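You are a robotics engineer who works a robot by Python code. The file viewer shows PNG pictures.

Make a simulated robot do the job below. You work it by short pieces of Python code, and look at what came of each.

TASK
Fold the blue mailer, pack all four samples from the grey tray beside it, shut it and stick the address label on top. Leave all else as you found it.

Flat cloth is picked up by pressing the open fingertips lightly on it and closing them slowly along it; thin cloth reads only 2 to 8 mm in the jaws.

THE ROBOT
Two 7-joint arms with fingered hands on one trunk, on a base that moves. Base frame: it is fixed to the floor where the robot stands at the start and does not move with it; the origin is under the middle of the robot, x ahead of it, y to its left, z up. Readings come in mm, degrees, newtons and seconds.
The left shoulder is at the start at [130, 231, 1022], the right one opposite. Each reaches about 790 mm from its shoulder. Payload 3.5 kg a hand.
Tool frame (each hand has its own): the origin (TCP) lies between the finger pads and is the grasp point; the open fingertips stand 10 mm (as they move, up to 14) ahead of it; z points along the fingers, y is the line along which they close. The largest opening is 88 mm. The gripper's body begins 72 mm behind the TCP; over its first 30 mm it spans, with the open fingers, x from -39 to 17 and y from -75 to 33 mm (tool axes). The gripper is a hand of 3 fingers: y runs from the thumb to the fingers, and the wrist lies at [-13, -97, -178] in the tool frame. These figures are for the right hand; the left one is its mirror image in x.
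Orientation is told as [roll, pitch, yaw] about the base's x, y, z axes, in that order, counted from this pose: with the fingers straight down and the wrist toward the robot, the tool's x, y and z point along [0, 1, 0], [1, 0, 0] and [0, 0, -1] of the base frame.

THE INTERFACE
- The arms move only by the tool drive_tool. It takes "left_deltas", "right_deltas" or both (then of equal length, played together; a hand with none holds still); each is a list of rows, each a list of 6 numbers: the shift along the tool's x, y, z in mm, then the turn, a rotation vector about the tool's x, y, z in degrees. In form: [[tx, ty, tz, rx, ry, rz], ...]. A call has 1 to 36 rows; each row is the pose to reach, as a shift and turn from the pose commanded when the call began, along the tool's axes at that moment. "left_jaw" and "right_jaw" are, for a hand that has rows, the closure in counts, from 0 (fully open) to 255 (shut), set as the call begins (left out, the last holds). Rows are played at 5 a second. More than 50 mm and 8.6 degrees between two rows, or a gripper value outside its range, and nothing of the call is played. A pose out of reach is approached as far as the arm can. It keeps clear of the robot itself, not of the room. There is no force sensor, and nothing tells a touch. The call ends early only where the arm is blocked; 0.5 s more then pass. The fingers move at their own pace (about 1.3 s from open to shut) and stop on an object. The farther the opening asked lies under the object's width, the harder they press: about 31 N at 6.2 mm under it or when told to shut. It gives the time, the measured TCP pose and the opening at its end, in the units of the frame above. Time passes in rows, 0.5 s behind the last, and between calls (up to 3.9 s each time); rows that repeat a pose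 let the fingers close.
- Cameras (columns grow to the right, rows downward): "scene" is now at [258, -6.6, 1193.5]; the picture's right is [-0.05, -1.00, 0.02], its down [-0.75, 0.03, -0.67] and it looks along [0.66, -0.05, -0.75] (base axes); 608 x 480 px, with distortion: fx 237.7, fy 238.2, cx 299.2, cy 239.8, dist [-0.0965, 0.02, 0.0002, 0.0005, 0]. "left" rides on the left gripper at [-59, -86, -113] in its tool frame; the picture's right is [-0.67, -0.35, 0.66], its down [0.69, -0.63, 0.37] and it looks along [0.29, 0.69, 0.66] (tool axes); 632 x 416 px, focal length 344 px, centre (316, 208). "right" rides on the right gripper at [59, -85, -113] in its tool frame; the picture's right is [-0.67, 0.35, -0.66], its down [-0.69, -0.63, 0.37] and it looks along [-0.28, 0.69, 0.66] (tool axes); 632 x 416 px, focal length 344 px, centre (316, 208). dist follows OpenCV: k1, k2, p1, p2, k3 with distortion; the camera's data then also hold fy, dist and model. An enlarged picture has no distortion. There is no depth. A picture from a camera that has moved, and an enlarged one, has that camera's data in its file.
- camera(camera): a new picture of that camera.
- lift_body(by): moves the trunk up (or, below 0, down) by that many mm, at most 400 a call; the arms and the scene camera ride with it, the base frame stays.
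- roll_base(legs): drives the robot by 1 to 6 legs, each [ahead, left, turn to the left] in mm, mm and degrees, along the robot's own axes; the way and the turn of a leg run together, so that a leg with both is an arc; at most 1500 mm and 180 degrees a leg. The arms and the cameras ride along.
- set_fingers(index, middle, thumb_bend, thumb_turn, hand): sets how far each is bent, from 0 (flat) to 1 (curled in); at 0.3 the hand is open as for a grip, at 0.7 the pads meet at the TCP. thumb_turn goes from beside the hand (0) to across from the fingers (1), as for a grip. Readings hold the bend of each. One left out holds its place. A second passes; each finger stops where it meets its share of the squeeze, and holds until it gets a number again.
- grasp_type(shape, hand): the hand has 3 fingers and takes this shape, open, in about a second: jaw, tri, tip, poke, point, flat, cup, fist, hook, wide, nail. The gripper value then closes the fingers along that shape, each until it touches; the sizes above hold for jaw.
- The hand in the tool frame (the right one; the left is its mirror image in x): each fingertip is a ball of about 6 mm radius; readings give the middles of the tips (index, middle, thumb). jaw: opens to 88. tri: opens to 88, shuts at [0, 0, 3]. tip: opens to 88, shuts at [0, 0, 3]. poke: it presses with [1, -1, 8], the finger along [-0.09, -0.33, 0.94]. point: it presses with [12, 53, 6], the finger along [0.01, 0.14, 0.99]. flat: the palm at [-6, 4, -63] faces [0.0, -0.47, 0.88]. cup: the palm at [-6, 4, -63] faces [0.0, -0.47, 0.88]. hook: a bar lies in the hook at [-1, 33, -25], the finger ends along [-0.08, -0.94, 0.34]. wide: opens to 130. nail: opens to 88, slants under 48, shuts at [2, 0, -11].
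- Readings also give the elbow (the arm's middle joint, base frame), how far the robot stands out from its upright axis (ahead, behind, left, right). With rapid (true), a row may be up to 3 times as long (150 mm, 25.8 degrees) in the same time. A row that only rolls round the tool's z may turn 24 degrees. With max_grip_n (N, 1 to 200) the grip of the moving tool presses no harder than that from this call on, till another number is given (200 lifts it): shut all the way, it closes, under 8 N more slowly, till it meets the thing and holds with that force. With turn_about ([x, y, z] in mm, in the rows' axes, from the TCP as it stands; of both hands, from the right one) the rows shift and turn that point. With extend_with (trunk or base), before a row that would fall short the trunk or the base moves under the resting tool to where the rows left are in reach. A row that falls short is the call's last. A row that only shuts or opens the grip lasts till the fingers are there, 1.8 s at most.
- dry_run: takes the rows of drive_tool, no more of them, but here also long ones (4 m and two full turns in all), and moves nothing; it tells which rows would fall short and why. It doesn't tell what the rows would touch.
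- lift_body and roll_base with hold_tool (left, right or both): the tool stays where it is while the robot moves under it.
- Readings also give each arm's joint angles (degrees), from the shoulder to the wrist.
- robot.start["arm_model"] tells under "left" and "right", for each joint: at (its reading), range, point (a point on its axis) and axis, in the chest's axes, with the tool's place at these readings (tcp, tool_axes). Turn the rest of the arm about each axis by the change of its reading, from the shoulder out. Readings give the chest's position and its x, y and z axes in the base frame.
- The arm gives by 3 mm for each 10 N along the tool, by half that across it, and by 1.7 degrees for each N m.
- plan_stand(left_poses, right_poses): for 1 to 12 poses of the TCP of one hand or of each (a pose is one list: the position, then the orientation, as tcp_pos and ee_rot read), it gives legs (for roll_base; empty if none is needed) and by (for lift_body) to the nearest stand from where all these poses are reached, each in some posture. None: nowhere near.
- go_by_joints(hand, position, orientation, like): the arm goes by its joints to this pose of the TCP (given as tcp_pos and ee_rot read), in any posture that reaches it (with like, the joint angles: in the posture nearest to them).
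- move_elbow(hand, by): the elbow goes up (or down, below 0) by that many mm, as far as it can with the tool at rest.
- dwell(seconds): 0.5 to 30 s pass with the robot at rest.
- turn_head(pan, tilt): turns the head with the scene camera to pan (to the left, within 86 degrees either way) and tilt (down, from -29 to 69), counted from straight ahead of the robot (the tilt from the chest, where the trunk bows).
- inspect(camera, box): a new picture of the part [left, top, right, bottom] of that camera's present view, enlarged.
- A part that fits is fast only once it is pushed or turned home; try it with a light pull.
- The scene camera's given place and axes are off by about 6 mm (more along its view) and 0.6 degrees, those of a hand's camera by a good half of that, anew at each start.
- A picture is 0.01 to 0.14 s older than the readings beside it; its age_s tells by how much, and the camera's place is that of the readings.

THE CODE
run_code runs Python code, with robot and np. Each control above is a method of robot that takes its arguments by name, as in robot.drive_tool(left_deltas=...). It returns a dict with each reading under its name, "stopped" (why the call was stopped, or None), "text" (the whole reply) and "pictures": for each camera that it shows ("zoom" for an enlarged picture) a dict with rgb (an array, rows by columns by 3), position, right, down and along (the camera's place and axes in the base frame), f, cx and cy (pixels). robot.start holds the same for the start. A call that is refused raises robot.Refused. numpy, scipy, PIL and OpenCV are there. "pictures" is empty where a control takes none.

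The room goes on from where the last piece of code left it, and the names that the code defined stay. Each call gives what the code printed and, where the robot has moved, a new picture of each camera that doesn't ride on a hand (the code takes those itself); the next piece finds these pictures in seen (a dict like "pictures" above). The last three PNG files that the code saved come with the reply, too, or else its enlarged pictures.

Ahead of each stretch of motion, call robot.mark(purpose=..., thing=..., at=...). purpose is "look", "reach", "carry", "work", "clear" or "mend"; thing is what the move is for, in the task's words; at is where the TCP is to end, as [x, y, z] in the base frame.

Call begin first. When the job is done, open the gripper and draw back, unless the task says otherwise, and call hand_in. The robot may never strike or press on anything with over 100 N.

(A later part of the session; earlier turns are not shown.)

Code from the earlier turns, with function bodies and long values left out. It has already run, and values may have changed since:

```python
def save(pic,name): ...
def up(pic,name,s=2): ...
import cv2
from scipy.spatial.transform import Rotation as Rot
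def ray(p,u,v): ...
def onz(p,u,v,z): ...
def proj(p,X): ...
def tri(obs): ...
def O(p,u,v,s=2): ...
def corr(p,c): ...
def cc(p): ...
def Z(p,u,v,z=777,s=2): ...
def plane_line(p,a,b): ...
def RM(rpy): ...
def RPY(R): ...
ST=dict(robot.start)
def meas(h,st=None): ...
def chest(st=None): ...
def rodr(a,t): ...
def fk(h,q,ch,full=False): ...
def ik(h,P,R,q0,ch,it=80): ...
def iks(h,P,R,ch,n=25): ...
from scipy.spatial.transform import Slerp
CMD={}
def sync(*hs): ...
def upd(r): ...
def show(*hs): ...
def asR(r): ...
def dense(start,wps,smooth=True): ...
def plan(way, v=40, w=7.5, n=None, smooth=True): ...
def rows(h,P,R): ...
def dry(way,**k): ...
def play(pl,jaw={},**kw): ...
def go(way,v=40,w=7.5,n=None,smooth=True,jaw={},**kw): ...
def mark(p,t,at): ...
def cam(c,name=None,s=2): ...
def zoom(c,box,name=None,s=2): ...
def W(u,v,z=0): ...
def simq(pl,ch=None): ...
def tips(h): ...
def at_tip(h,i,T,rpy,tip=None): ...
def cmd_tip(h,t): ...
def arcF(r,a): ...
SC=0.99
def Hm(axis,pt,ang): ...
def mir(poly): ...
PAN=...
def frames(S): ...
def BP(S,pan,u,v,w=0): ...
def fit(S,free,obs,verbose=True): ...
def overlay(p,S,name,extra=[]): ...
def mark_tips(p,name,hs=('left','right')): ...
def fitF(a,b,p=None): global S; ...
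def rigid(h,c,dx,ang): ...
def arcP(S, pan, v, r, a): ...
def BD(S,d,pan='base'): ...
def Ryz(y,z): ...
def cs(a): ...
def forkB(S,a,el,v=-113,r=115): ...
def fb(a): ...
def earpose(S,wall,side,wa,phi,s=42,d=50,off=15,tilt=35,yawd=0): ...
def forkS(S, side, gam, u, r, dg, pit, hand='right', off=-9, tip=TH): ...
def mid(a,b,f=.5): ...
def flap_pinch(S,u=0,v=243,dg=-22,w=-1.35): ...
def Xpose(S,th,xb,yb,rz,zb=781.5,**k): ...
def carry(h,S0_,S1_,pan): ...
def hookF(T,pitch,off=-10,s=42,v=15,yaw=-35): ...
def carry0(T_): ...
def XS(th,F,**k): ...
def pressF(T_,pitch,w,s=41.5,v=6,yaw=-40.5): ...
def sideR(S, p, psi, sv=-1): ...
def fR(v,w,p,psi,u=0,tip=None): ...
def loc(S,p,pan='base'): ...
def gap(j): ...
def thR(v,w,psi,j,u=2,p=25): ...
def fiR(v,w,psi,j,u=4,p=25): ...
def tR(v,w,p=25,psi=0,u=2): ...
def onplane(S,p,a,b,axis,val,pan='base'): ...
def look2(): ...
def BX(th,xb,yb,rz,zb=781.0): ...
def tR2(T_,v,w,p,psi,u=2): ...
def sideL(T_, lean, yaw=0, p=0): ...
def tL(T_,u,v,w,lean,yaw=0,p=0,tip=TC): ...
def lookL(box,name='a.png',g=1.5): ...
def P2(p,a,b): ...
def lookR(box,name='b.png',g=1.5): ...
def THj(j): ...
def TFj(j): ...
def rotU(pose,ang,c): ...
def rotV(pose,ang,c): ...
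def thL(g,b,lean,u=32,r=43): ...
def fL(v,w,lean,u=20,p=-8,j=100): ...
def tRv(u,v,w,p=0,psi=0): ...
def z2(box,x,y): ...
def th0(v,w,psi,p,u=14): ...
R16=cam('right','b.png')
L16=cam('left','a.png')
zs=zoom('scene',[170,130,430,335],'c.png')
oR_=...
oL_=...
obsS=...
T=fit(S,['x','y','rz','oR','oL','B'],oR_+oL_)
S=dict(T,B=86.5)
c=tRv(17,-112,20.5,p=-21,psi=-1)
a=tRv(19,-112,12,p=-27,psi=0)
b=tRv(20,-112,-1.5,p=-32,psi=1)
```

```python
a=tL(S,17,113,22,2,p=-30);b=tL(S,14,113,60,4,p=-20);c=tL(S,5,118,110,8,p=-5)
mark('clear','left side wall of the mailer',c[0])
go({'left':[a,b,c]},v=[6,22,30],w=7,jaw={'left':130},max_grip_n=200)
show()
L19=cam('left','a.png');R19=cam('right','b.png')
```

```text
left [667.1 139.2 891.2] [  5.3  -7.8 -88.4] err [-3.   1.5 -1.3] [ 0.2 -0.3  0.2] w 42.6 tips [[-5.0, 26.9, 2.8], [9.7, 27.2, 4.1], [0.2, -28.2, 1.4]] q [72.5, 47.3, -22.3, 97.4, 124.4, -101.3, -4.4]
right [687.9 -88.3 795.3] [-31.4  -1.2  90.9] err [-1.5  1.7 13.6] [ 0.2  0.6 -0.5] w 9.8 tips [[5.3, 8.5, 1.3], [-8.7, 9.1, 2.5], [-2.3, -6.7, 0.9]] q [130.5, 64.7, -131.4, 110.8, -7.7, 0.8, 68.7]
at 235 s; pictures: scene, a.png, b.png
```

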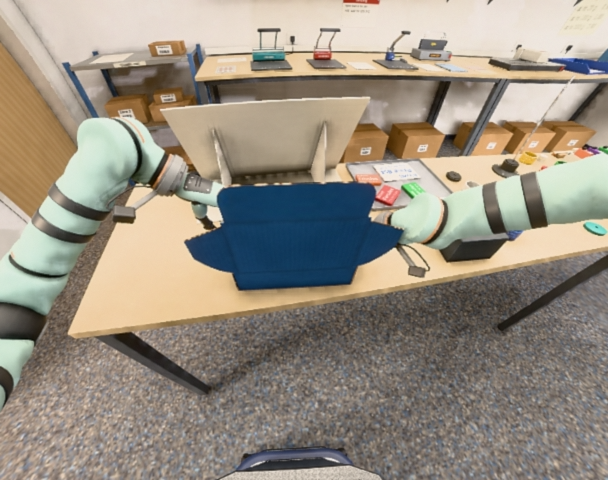

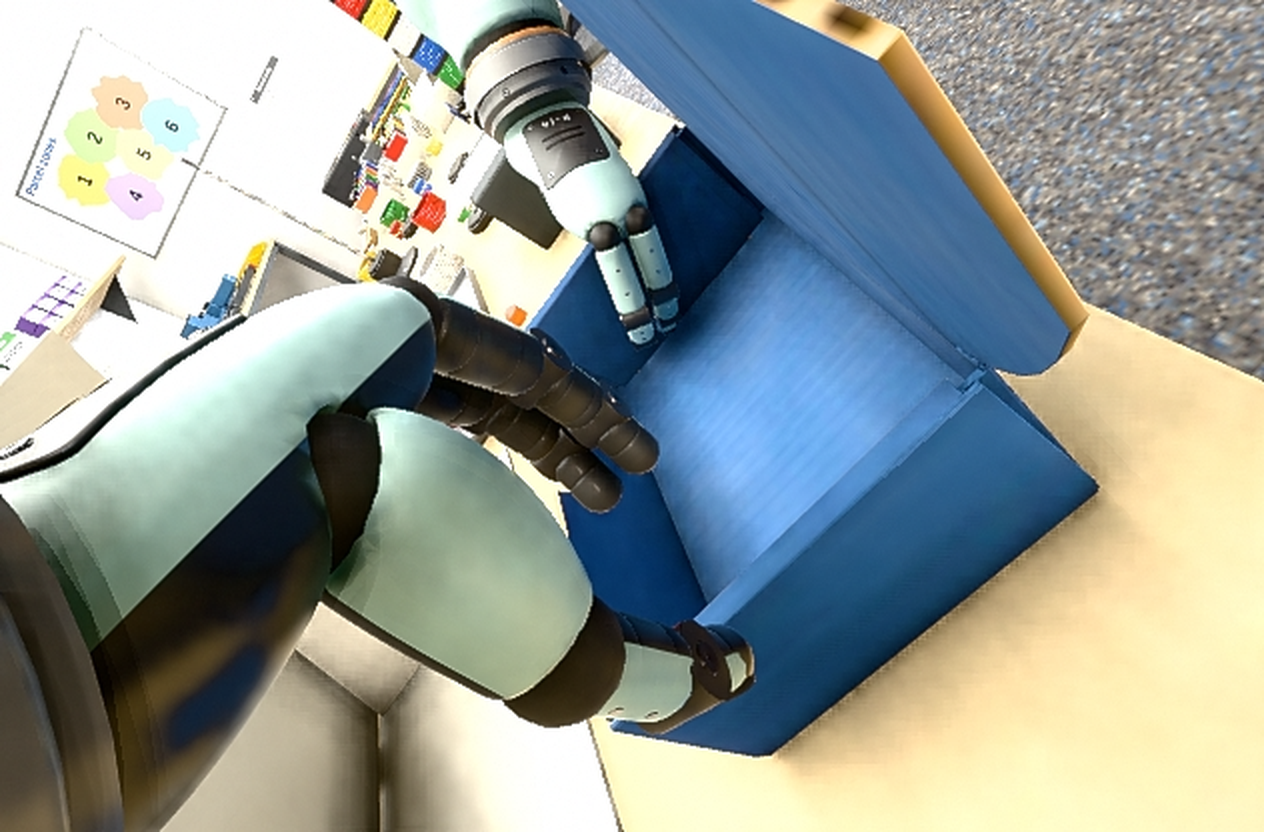

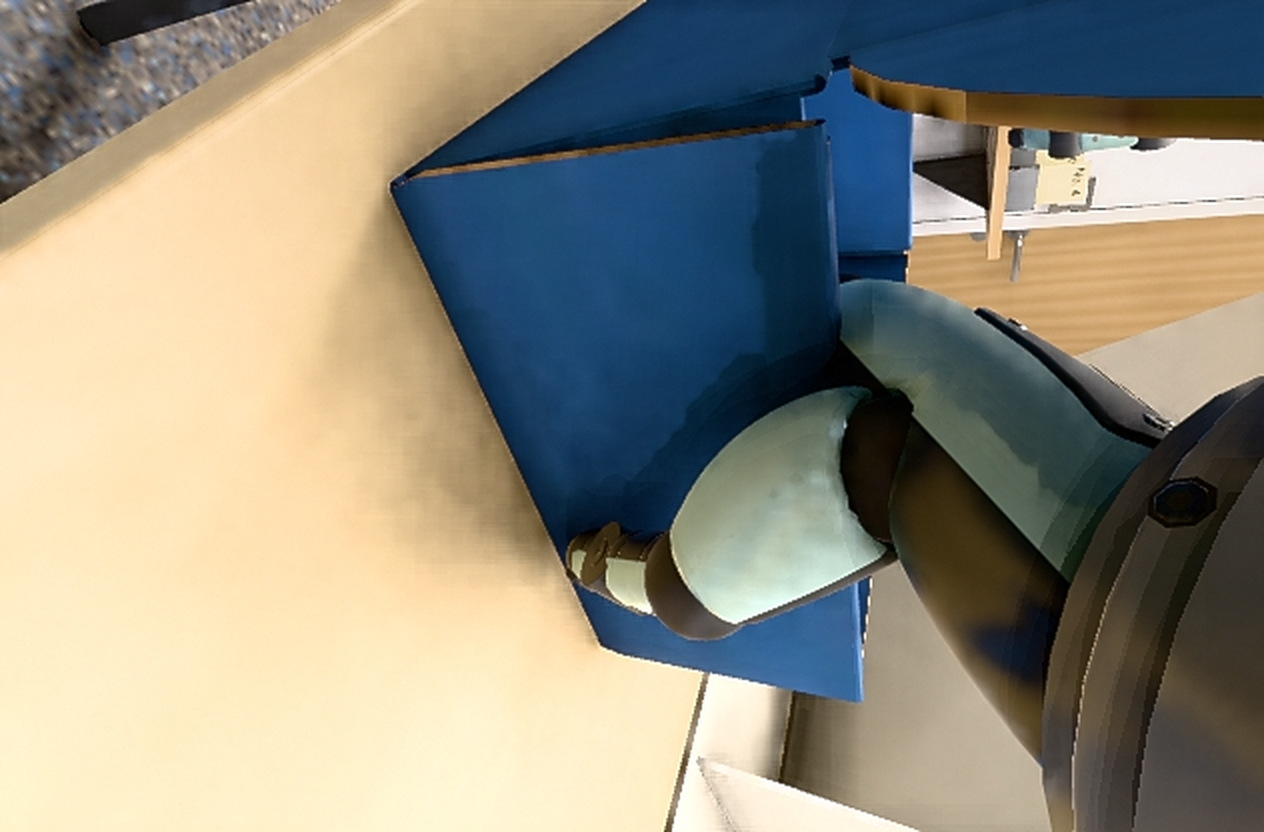

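```python
za=lookL([290,95,410,205],'a.png',g=2.2)
zb=lookL([440,150,560,260],'b.png',g=1.3)
```

```text
at 235 s; pictures: a.png, b.png
```

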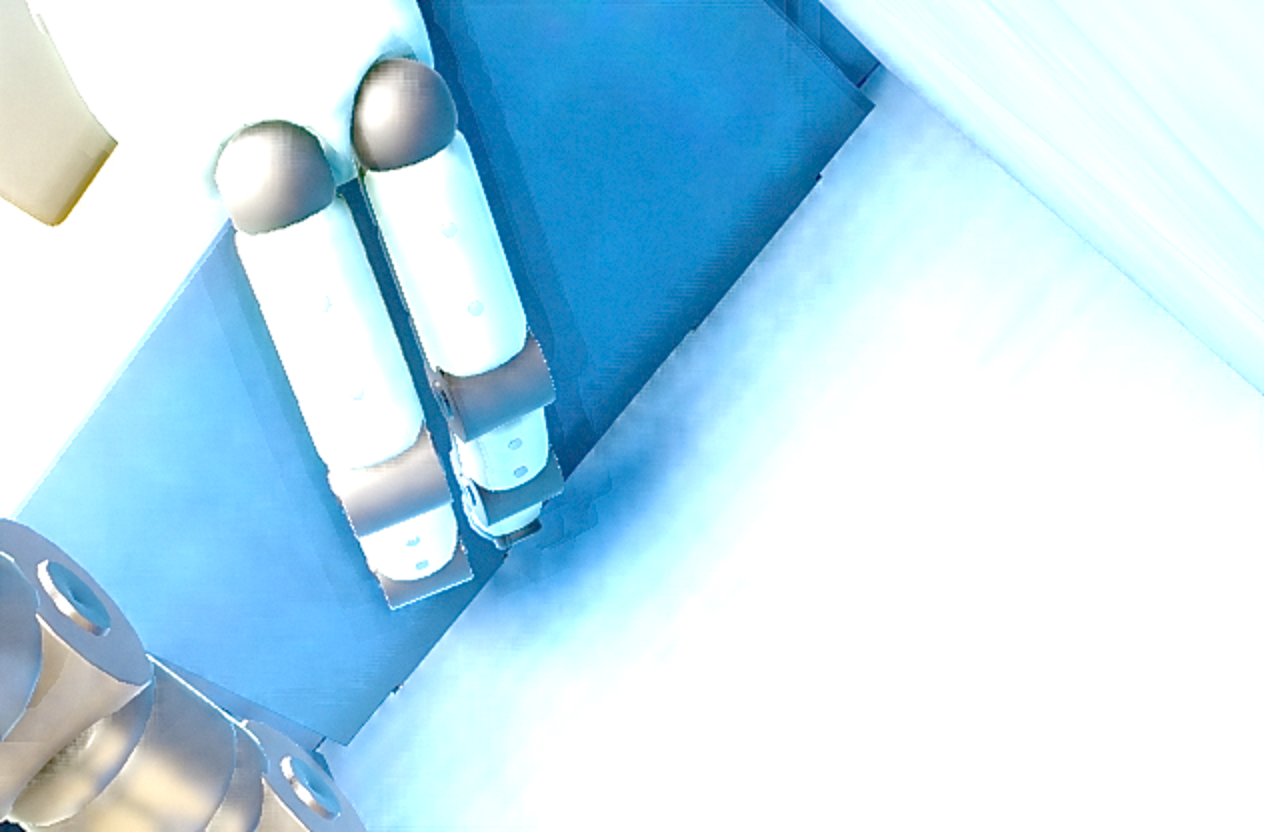

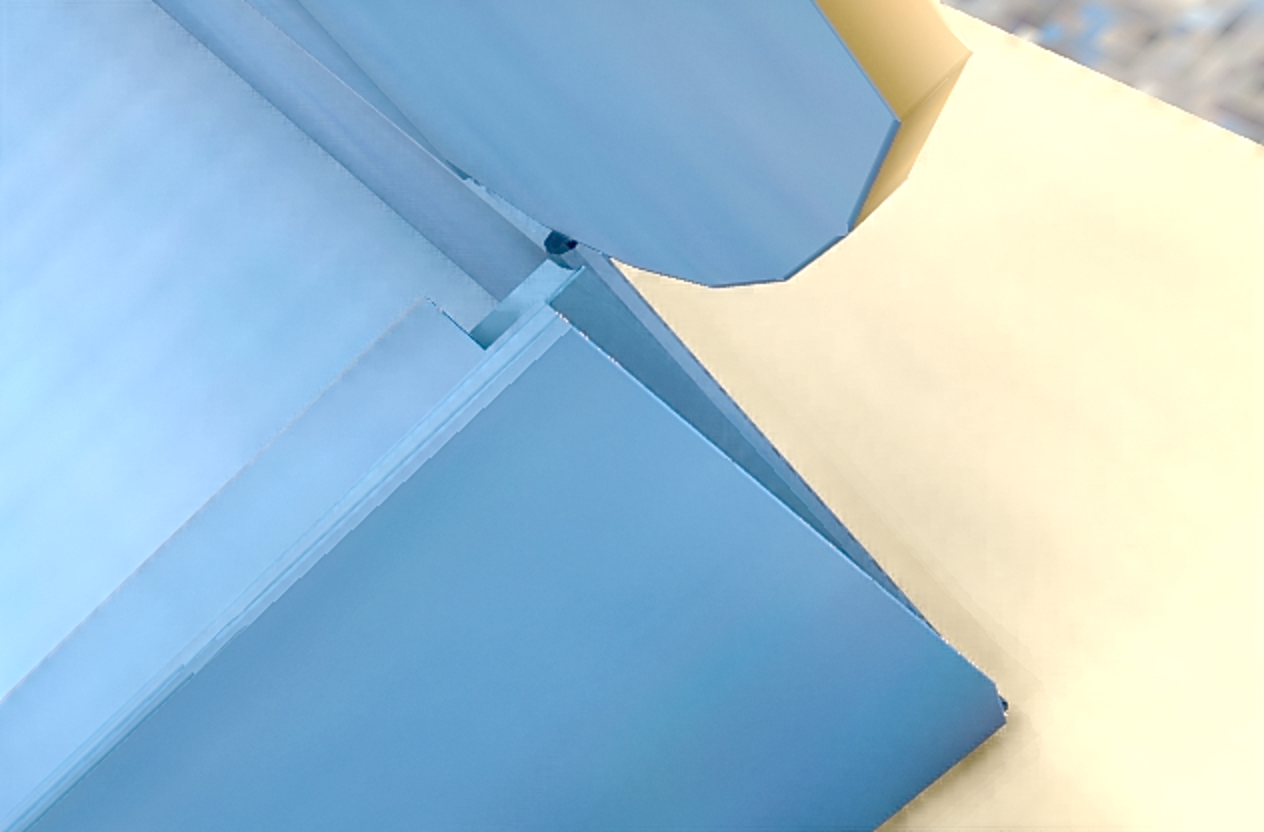

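```python
zs=zoom('scene',[170,130,430,335],'c.png')
zt=zoom('scene',[335,140,465,243],'b.png')
```

```text
at 235 s; pictures: c.png, b.png
```

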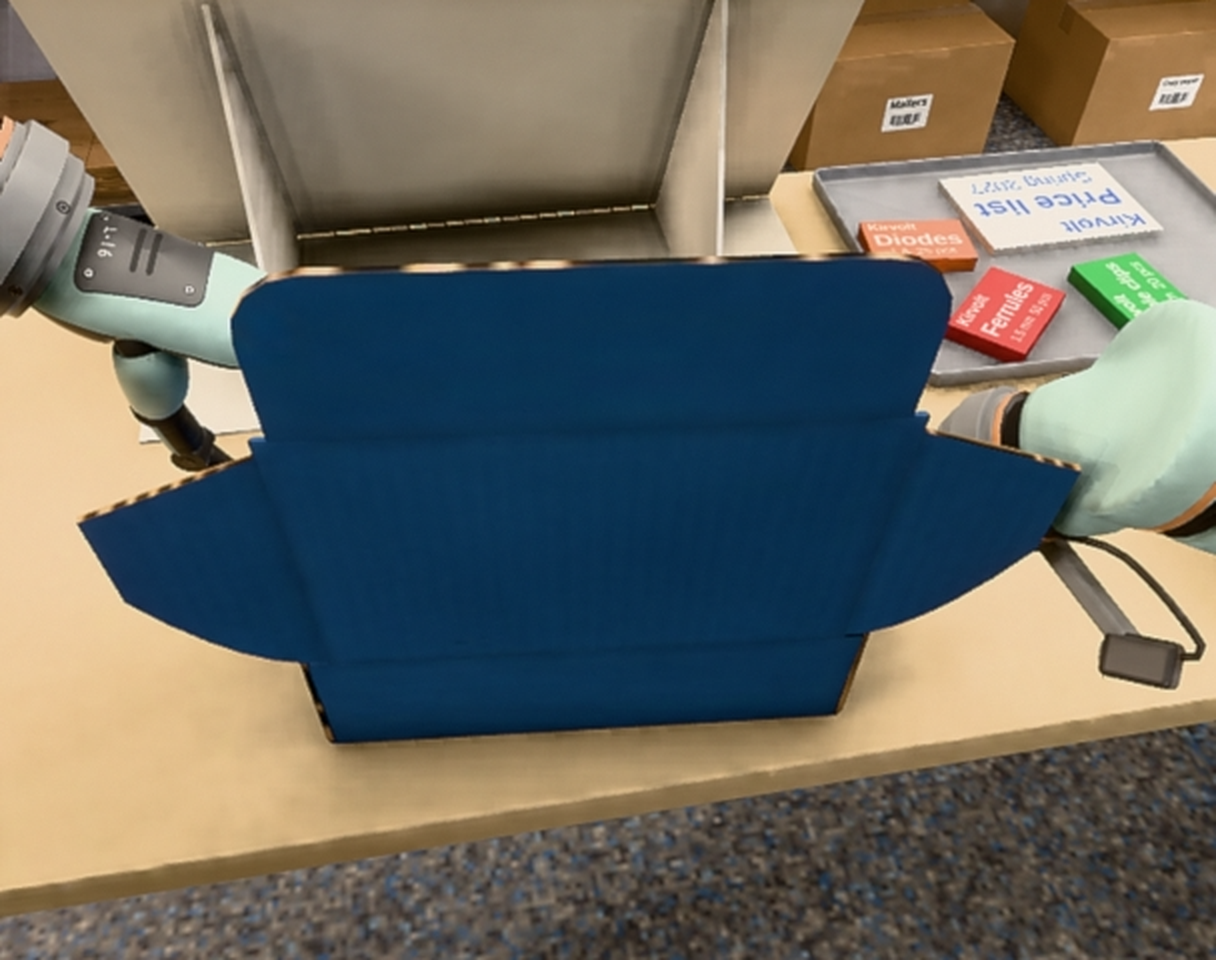

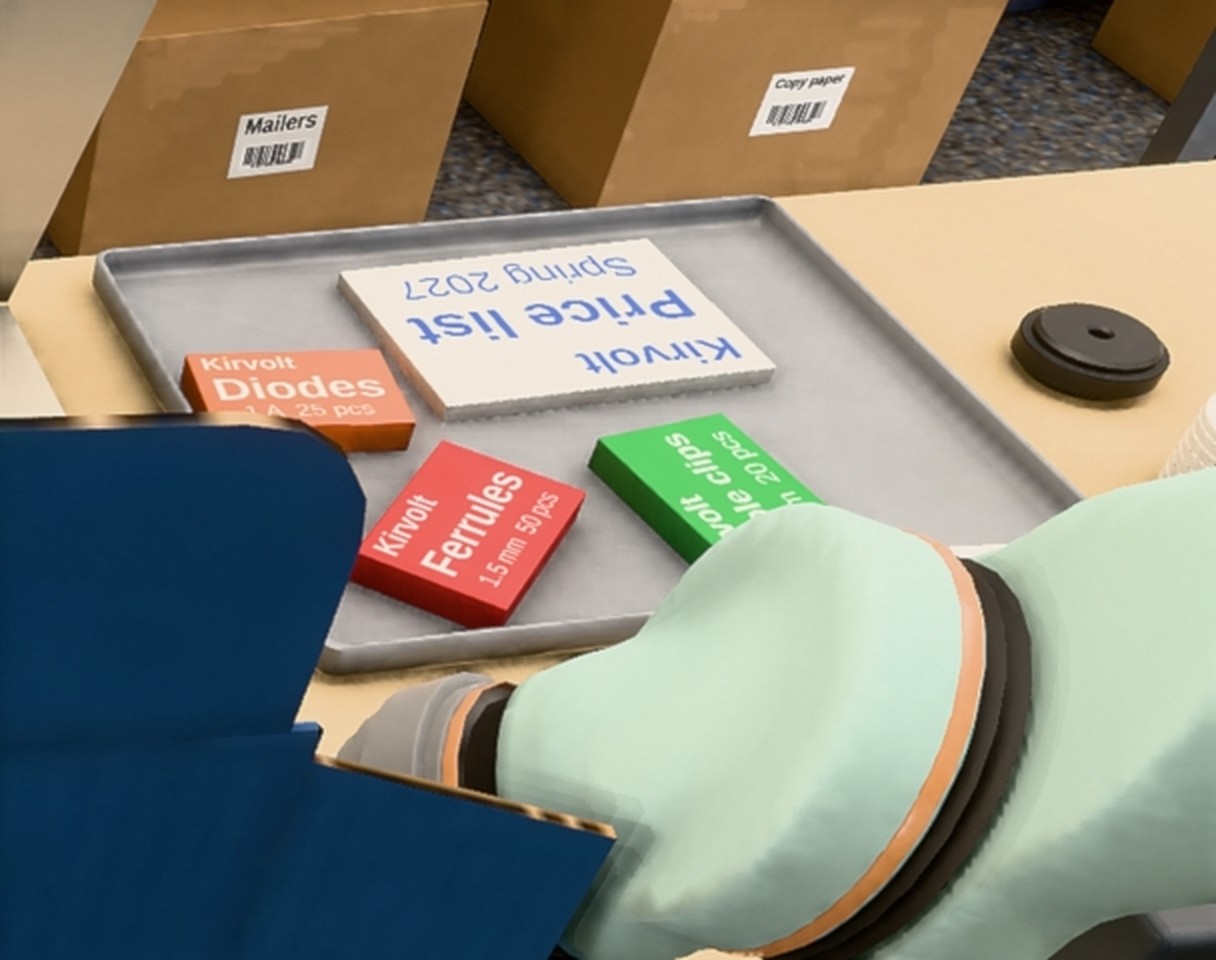

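```python
obsS=[(('lid',-266.3,103.2,-2.7),zs,250,441),(('lid',-266.3,-103.2,-2.7),zs,929,415),(('base',-68,115.2,-2.7),zs,332,742),(('base',-68,-115.2,-2.7),zs,838,713),(('dL',-238.3,161.6,-1.3),zs,80,522),(('dR',-238.3,-161.6,-1.3),zs,1082,468)]
c=fit(dict(S,lid=0),['x','y','rz','B','dL','dR'],obsS)
oL_=[(('oL',-68,115.2,-2.7),L19,1098,488),(('oL',68,115.2,-2.7),L19,772,755),(('oL',-68,183,-2.7),L19,984,392),(('oL',68,183,-2.7),L19,612,728),(('base',-61.3,-105.5,0),L19,762,212),(('base',61.3,-105.5,0),L19,625,388),(('dL',-238.3,161.6,0),L19,880,58),(('dL',-193,162,0),L19,1070,335)]
d=fit(dict(S,lid=0,dL=-7),['x','y','rz','B','dL'],oL_)
S=dict(d,dR=-3,oR=90,bR=90,iR=90,oL=90,FeL=90,FeR=90,BeL=90,BeR=90,tuck=0)
overlay(L19,S,'a.png');overlay(zs,S,'c.png')
for T_ in (S,dict(c,tuck=0)): print(BP(T_,'tuck',-304,75,-1.35).round(1))
```

```text
{'x': 670.7, 'y': 21.6, 'z': 780.6, 'rz': 1.5, 'ry': 0.0, 'rx': 0.0, 'F': 88.1, 'B': 85.7, 'FeL': 95.0, 'FeR': 78.0, 'lid': 0.0, 'dR': -2.6, 'BeR': 78.0, 'BeL': 95.0, 'dL': -6.9, 'oR': 89.7, 'bR': 35.0, 'iR': 50.0, 'oL': 90.2, 'iL': 90.0, 'bL': 90.0} res [1. 0. 1. 0. 1. 3.]
{'x': 667.7, 'y': 19.8, 'z': 780.6, 'rz': 0.8, 'ry': 0.0, 'rx': 0.0, 'F': 88.1, 'B': 85.1, 'FeL': 95.0, 'FeR': 78.0, 'lid': 0.0, 'dR': -2.7, 'BeR': 78.0, 'BeL': 95.0, 'dL': -2.9, 'oR': 89.7, 'bR': 35.0, 'iR': 50.0, 'oL': 90.2, 'iL': 90.0, 'bL': 90.0} res [9. 7. 2. 3. 7. 5. 2. 4.]
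[ 579.2   92.8 1014.7]
[ 583.9   93.6 1015. ]
at 235 s; pictures: a.png, c.png
```

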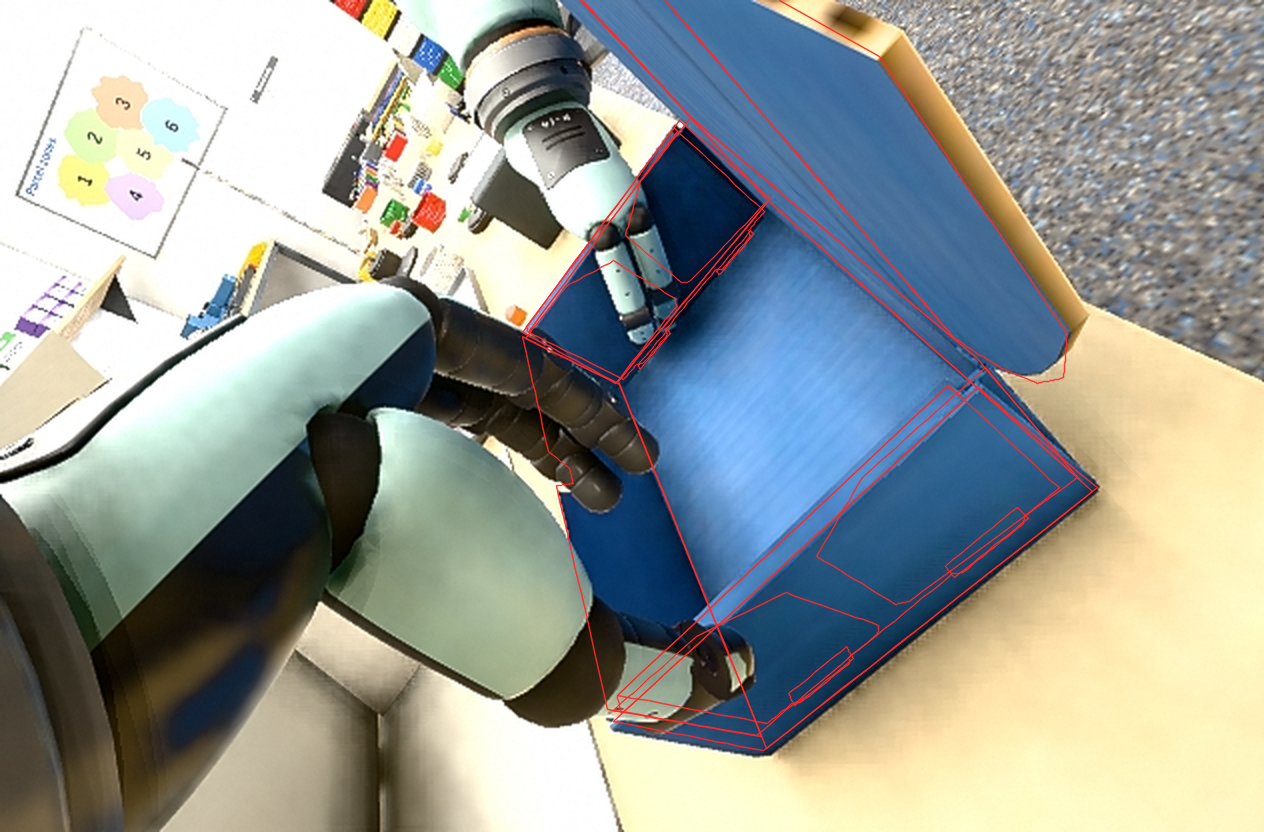

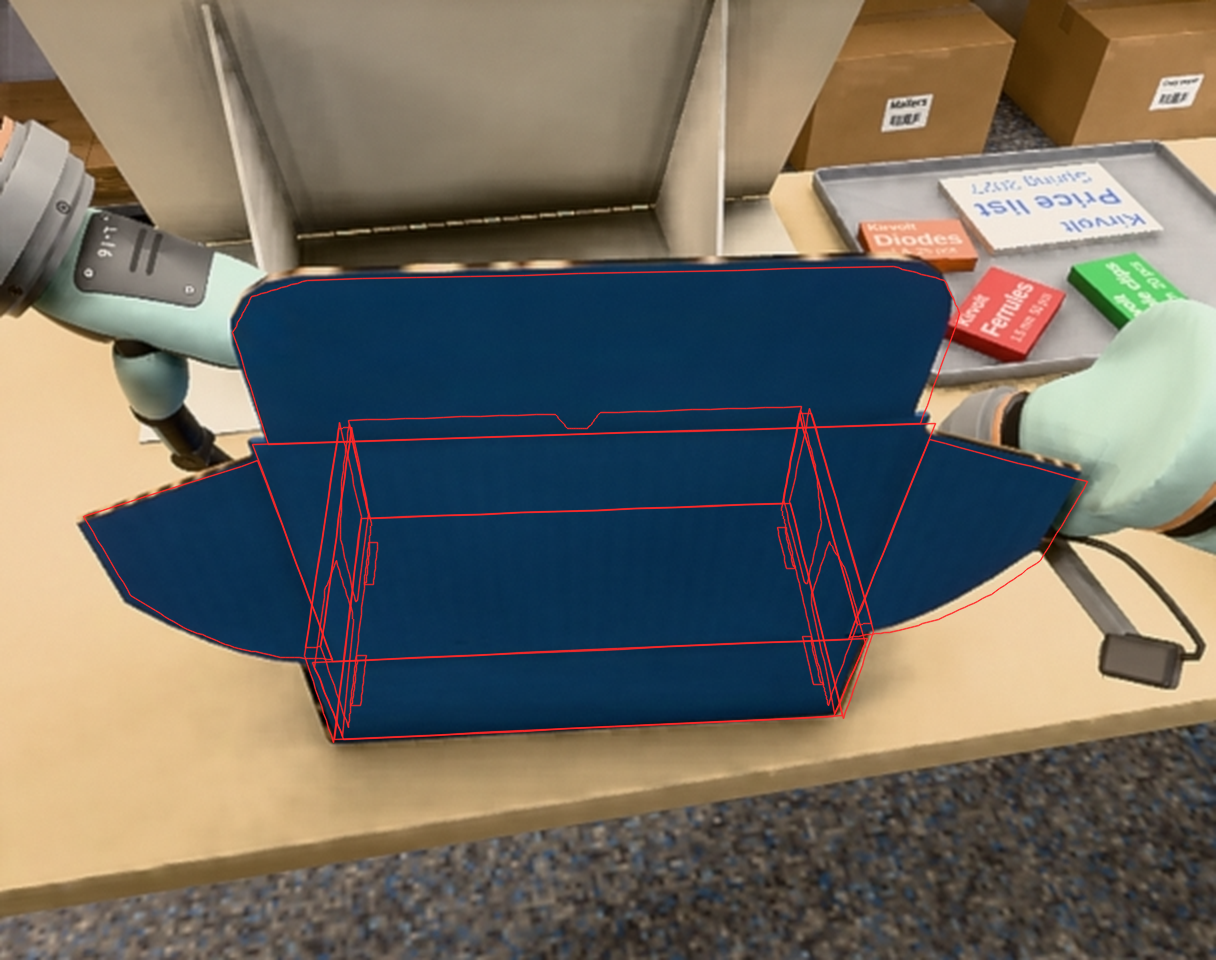

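```python
S.update(x=669,y=20.3,rz=1.2,B=85.4,dL=-5)
from matplotlib.path import Path as _P
```

```text
Traceback (most recent call last):
  File "code150", line 2, in <module>
    from matplotlib.path import Path as _P
ModuleNotFoundError: No module named 'matplotlib'
at 235 s; pictures: none, as the robot has not moved
```

```python
S.update(x=669,y=20.3,rz=1.2,B=85.4,dL=-5)
def hsph(h,g):
    e=g/2;k=35+0.38*(e-6)
    L=[('tipI',5,e,3,6),('tipM',-9,e,3,6),('dipI',6,e+12-0.2*(e-6),-10,8),('dipM',-10,e+12-0.2*(e-6),-10,8),('pipI',8,k,-28,9),('pipM',-12,k,-28,9),('prI',8,(k+24)/2,-47,9),('prM',-12,(k+24)/2,-47,9),('rootI',8,24,-65,10),('rootM',-12,24,-65,10),
       ('th',0,-e,2,6),('th2',0,-e-8+0.1*(e-6),-15,9),('th3',0,-max(28,e*0.55+20),-35,13),('th4',0,-36,-58,17),('b1',-4,5,-84,21),('b2',-10,-25,-98,28),('b3',-13,-55,-122,31),('fl',-13,-72,-143,40),('wr',-13,-97,-178,47),('cam',59,-85,-113,20),('cam2',66,-102,-129,20),('brk',25,-82,-128,10)]
    A=np.array([l[1:] for l in L],float)
    if h=='left': A[:,0]*=-1
    return [l[0] for l in L],A[:,:3],A[:,3]
def pdist(poly,q):
    # q: n x 3 in panel frame -> distance to flat polygon
    Pn=np.array(poly,float);A=Pn;B=np.roll(Pn,-1,0);d=B-A
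    t=np.clip(((q[:,None,:2]-A)*d).sum(-1)/(d*d).sum(-1),0,1);e=np.linalg.norm(q[:,None,:2]-A-t[...,None]*d,axis=-1).min(1)
    ins=np.array([cv2.pointPolygonTest(Pn.astype(np.float32),(float(a),float(b)),False)>=0 for a,b in q[:,:2]])
    return np.hypot(np.where(ins,0,e),q[:,2]+1.35)-1.35
OBST={}
def boxd(c,ax,hs,q):
    l=np.abs((q-c)@ax)-hs;return np.linalg.norm(np.maximum(l,0),axis=1)+np.minimum(l.max(1),0)
def Rz(a): return Rot.from_euler('z',a,degrees=True).as_matrix()
OBST['disp']=(np.array([710,-383,814.]),Rz(7),np.array([55,62,38.]))
OBST['stand']=(np.array([935,70,914.]),Rz(7.5),np.array([108,210,137.]))
def clear(h,P,R,g,T_,pans=('lid','tuck','dL','dR','F','B','oL','oR','iL','iR','bL','bR','base'),skip=()):
    nm,C,r=hsph(h,g);W=P+C@R.T;Fm=frames(T_);out=[]
    keep=np.array([not any(n.startswith(s) for s in skip) for n in nm])
    for k in pans:
        Mi=np.linalg.inv(Fm[k]);q=W@Mi[:3,:3].T+Mi[:3,3];d=np.where(keep,pdist(PAN[k][3],q)*SC-r,999);i=d.argmin();out.append((round(float(d[i])),k,nm[i]))
    for k,(c,ax,hs) in OBST.items():
        d=boxd(c,ax,hs,W)-r;i=d.argmin();out.append((round(float(d[i])),k,nm[i]))
    d=W[:,2]-778-r;i=d.argmin();out.append((round(float(d[i])),'table',nm[i]))
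    return sorted(out)
def chk(way,g,Ts=None,skip=(),top=2,**k):
    pl=plan(way,**k)
    for h,(Ps,Rs) in pl.items():
        N=len(Ps)
        for i in range(N):
            gi=g(i/(N-1+1e-9)) if callable(g) else g
            T_=S if Ts is None else Ts((i+1)/N)
            print(h,i,Ps[i].round(0),'wr',(Ps[i]+Rs[i]@[13 if h=='left' else -13,-97,-178]).round(0),clear(h,Ps[i],Rs[i],gi,T_,skip=skip)[:top])
def tuckL(T_,r=38,v=74,tilt=30,n=0):
    M=frames(T_)['tuck'][:3,:3]/SC;c,s=cs(tilt)
    # tuck frame: -u is away from the crease, +w is the inner face
    return (BP(T_,'tuck',-266.3-r,v,-1.35+n),Ryz(M@[0,0,1.],M@[s,-c,0]))
g0=tuckL(S);pre=(g0[0]-g0[1][:,2]*50,g0[1])
P0,R0=CMD['left'];sl=Slerp([0,1],Rot.from_matrix([R0,g0[1]]))
way=[(np.array([665,160,960.]),sl(0.2).as_matrix()),(np.array([625,165,1030.]),sl(0.65).as_matrix()),pre,g0]
chk({'left':way},60,v=[35,35,30,20],w=8)
dry({'left':way},v=[35,35,30,20],w=8)
roll=[tuckL(dict(S,tuck=b,lid=b*0.04)) for b in range(15,106,15)]
dry({'left':way+roll})
for b in (0,45,75,105): 
    T_=dict(S,tuck=b,lid=b*.04);p=tuckL(T_);print(b,p[0].round(0),(p[0]+p[1]@[13,-97,-178]).round(0),clear('left',*p,13,T_,skip=('tip','th','dip'))[:3])
```

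```text
left 0 [669. 149. 921.] wr [ 662.  279. 1077.] [(68, 'dL', 'th4'), (69, 'bL', 'tipI')]
left 1 [667. 157. 947.] wr [ 657.  296. 1095.] [(70, 'dL', 'th2'), (75, 'lid', 'dipI')]
left 2 [664. 161. 966.] wr [ 650.  308. 1105.] [(67, 'dL', 'th'), (78, 'lid', 'tipI')]
left 3 [660. 162. 981.] wr [ 641.  316. 1113.] [(63, 'dL', 'th'), (79, 'lid', 'tipI')]
left 4 [654. 163. 996.] wr [ 628.  323. 1119.] [(60, 'dL', 'th'), (77, 'lid', 'th')]
left 5 [ 647.  164. 1009.] wr [ 614.  329. 1123.] [(59, 'dL', 'th'), (72, 'lid', 'th')]
left 6 [ 639.  165. 1019.] wr [ 597.  333. 1125.] [(59, 'dL', 'th'), (68, 'lid', 'th')]
left 7 [ 630.  165. 1027.] wr [ 580.  335. 1125.] [(60, 'dL', 'th'), (62, 'tuck', 'th')]
left 8 [ 622.  165. 1031.] wr [ 562.  336. 1123.] [(56, 'tuck', 'th'), (60, 'dL', 'th')]
left 9 [ 610.  162. 1034.] wr [ 540.  332. 1119.] [(48, 'tuck', 'th'), (61, 'dL', 'th')]
left 10 [ 597.  156. 1037.] wr [ 516.  324. 1116.] [(40, 'tuck', 'th'), (60, 'lid', 'th')]
left 11 [ 586.  148. 1039.] wr [ 494.  313. 1114.] [(36, 'tuck', 'th'), (61, 'lid', 'th')]
left 12 [ 579.  138. 1040.] wr [ 476.  299. 1111.] [(33, 'tuck', 'tipI'), (58, 'lid', 'tipM')]
left 13 [ 579.  127. 1038.] wr [ 472.  286. 1108.] [(26, 'tuck', 'tipM'), (52, 'lid', 'tipM')]
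left 14 [ 579.  111. 1028.] wr [ 473.  269. 1098.] [(22, 'tuck', 'tipI'), (44, 'lid', 'tipM')]
left 15 [ 581.   92. 1015.] wr [ 475.  250. 1085.] [(23, 'tuck', 'th'), (34, 'lid', 'tipM')]
16 rows: every row is in reach
left fingertips at the last pose, as now bent (base frame): [[606.0, 88.0, 1019.0], [607.0, 94.0, 1006.0], [552.0, 90.0, 1011.0]]
30 rows: left hand would fall short: row 29, 30 (row 29: joint 5, 7 at its end (1 is at the shoulder); short by 1.0 mm and 3.0 degrees; another posture of the arm reaches the last pose; with extend_with the robot looks for a place from which the rows are in reach)
left fingertips at the last pose, as now bent (base frame): [[626.0, 89.0, 942.0], [614.0, 95.0, 945.0], [636.0, 92.0, 996.0]]
0 [ 581.   92. 1015.] [ 475.  250. 1085.] [(25, 'tuck', 'pipI'), (44, 'lid', 'pipM'), (50, 'dL', 'pipM')]
45 [ 614.   92. 1007.] [ 591.  253. 1130.] [(25, 'tuck', 'pipI'), (44, 'lid', 'pipM'), (46, 'dL', 'pipM')]
75 [628.  93. 990.] [ 672.  254. 1105.] [(25, 'tuck', 'pipI'), (40, 'dL', 'pipM'), (40, 'lid', 'pipM')]
105 [632.  93. 970.] [ 728.  256. 1044.] [(18, 'stand', 'cam2'), (22, 'dL', 'pipM'), (22, 'lid', 'pipM')]
at 235 s; pictures: scene
```

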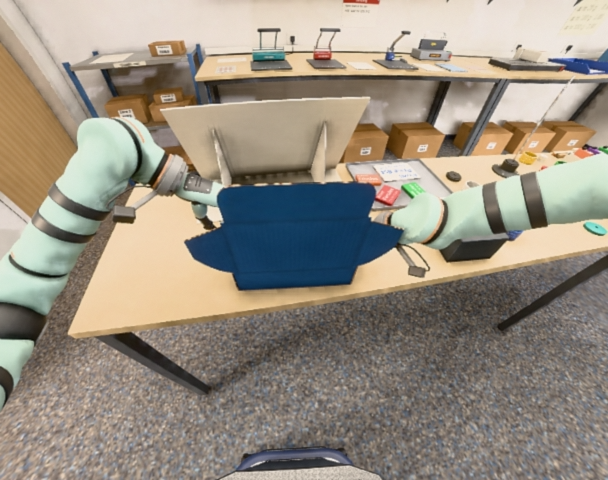

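```python
print(robot.start['arm_model']['left'].keys() if isinstance(robot.start['arm_model']['left'],dict) else '')
print([j['range'] for j in robot.start['arm_model']['left']['joints']] if 'joints' in robot.start['arm_model']['left'] else robot.start['arm_model']['left'])
def rollL(t0,t1,lag,bmax=105):
    out=[]
    for b in np.linspace(15,bmax,7):
        f=b/bmax;P=tuckL(dict(S,tuck=b,lid=b*.04))[0];R=tuckL(dict(S,tuck=b-lag*f*f,lid=b*.04),tilt=t0+(t1-t0)*f)[1];out.append((P,R))
    return out
for t0,t1,lag in [(30,30,10),(30,15,5),(20,10,0),(40,40,10)]:
    g0=tuckL(S,tilt=t0);pre=(g0[0]-g0[1][:,2]*50,g0[1]);sl=Slerp([0,1],Rot.from_matrix([R0,g0[1]]))
    way=[(np.array([660,160,965.]),sl(0.3).as_matrix()),(np.array([618,162,1025.]),sl(0.7).as_matrix()),pre,g0]
    print(t0,t1,lag);dry({'left':way+rollL(t0,t1,lag)})
    if t1 in(15,10): simq(plan({'left':way+rollL(t0,t1,lag)}))
```

```text
dict_keys(['at', 'range', 'point', 'axis', 'slides', 'tcp', 'tool_axes'])
{'at': [130.82, 65.03, -63.89, 112.03, 131.37, -121.9, 118.31], 'range': [[-66.0, 170.0], [-23.0, 147.0], [-147.0, 147.0], [2.0, 144.0], [-164.0, 164.0], [-164.0, 164.0], [-172.0, 172.0]], 'point': [[35.9, 173.9, 0.1], [50.9, 231.6, 31.6], [96.6, 283.9, 89.4], [209.3, 382.7, 240.3], [226.0, 301.6, 288.8], [227.6, 114.8, 342.6], [273.3, 114.8, 312.0]], 'axis': [[0.0009, -0.9556, -0.2947], [-0.6565, -0.2229, 0.7206], [-0.5056, -0.5789, -0.6397], [0.8359, -0.1451, -0.5294], [-0.0085, 0.9609, -0.2767], [-0.8393, 0.4105, -0.3565], [-0.8316, 0.0006, 0.5554]], 'slides': [False, False, False, False, False, False, False], 'tcp': [377.7, 102.0, 206.6], 'tool_axes': [[0.0001, 1.0, -0.0009], [0.944, 0.0002, 0.3298], [0.3298, -0.0009, -0.944]]}
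30 30 10
28 rows: every row is in reach
left fingertips at the last pose, as now bent (base frame): [[631.0, 89.0, 942.0], [618.0, 95.0, 943.0], [631.0, 92.0, 997.0]]
30 15 5
29 rows: every row is in reach
left fingertips at the last pose, as now bent (base frame): [[630.0, 90.0, 941.0], [616.0, 92.0, 944.0], [634.0, 92.0, 996.0]]
left 0 [ 73.4  48.6 -21.   95.2 126.5 -99.6  -0.2] 0.0 [472.3 428.6 916.4]
left 4 [ 70.7  56.8 -15.3 101.2 126.9 -86.9  23.7] 0.0 [449.6 465.9 932.1]
left 8 [ 64.   67.1 -10.3 115.9 117.3 -69.9  56.1] 0.0 [409.1 508.3 947.2]
left 12 [ 61.3  78.1 -10.3 134.9  94.7 -59.6 107.9] 0.0 [373.8 536.7 982.5]
left 16 [ 75.   69.6 -26.6 130.4  95.6 -68.3 128.1] 0.0 [426.4 500.1 982.4]
left 20 [ 81.7  67.5 -33.7 115.1 121.8 -75.1 132.8] 0.0 [443.9 484.9 995.5]
left 24 [ 85.5  64.3 -41.3 101.6 143.4 -83.5 142.3] 0.0 [459.5 468.3 997.4]
left 28 [ 86.3  61.1 -47.8  91.6 162.  -91.6 156.5] 0.1 [470.  454.8 990. ]
20 10 0
30 rows: every row is in reach
left fingertips at the last pose, as now bent (base frame): [[628.0, 90.0, 941.0], [614.0, 91.0, 945.0], [637.0, 92.0, 996.0]]
left 0 [ 73.3  48.4 -20.9  94.6 127.2 -99.7  -0.8] 0.0 [472.4 427.9 915.5]
left 4 [ 69.6  55.5 -14.4  99.  130.  -87.   20.2] 0.0 [449.8 462.7 924.6]
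left 8 [ 60.9  64.   -8.1 113.3 121.5 -67.4  48.8] 0.0 [408.3 503.5 927.8]
left 12 [ 49.8  74.5  -4.4 133.5  94.  -48.7  96.3] 0.0 [356.9 540.4 945.2]
left 16 [ 65.   67.3 -20.8 134.5  83.3 -60.3 130.2] 0.0 [412.3 505.5 946.1]
left 20 [ 74.8  68.  -28.6 121.2 111.3 -67.5 137.2] 0.0 [431.1 495.2 975.9]
left 24 [ 81.1  65.7 -36.7 107.8 134.9 -77.3 146.7] 0.0 [448.9 479.1 987.1]
left 28 [ 84.6  62.8 -44.8  96.2 155.9 -86.8 159.5] 0.0 [463.1 463.4 988.8]
left 29 [ 85.1  62.  -46.8  93.8 160.9 -89.  163.1] 0.0 [465.9 459.8 987.9]
40 40 10
28 rows: left hand would fall short: row 27, 28 (row 27: joint 5 at its end (1 is at the shoulder); short by 5.0 mm and 7.0 degrees; another posture of the arm reaches the last pose; with extend_with the robot looks for a place from which the rows are in reach)
left fingertips at the last pose, as now bent (base frame): [[630.0, 88.0, 942.0], [619.0, 96.0, 943.0], [631.0, 92.0, 997.0]]
at 235 s; pictures: scene
```

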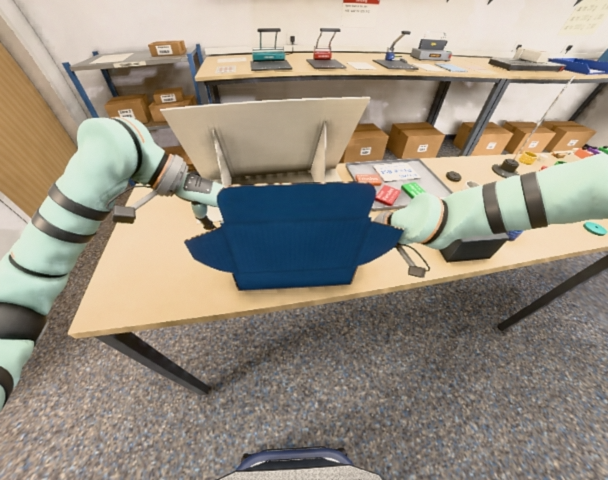

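```python
g0=tuckL(S,tilt=28);pre=(g0[0]-g0[1][:,2]*50,g0[1]);sl=Slerp([0,1],Rot.from_matrix([R0,g0[1]]))
way=[(np.array([660,160,965.]),sl(0.3).as_matrix()),(np.array([618,162,1025.]),sl(0.7).as_matrix()),pre,g0]
re=tRv(18,-111,6,p=-32,psi=1);re=(CMD['right'][0]+[0,0,7.],CMD['right'][1])
mark('reach','tuck flap of the mailer',g0[0])
go({'left':way,'right':[re]*4},v=[35,35,30,20],w=8)
Lk=cam('left','a.png')
go({'left':[g0]},n=1,jaw={'left':255})
show()
zs=zoom('scene',[170,130,430,335],'c.png');L20=cam('left','b.png')
```

```text
left [ 579.1   92.4 1012.7] [-61.9  -4.7   1.3] err [-2.3  0.7 -2.5] [ 0.1 -0.1  0.1] w 0.1 tips [[-5.3, 2.6, 2.7], [9.0, 3.2, 2.7], [0.3, -7.0, 1.8]] q [66.9, 68.6, -20.7, 140.3, 77.3, -66.1, 127.8]
right [688.2 -89.4 795.1] [-31.6  -1.   91.3] err [-1.2  0.6  6.4] [-0.   0.4 -0.1] w 9.7 tips [[5.9, 8.9, 0.7], [-8.7, 9.1, 2.5], [-1.0, -7.2, 0.9]] q [130.8, 64.9, -131.5, 111.1, -7.8, 0.8, 68.4]
at 242 s; pictures: scene, a.png, c.png, b.png
```

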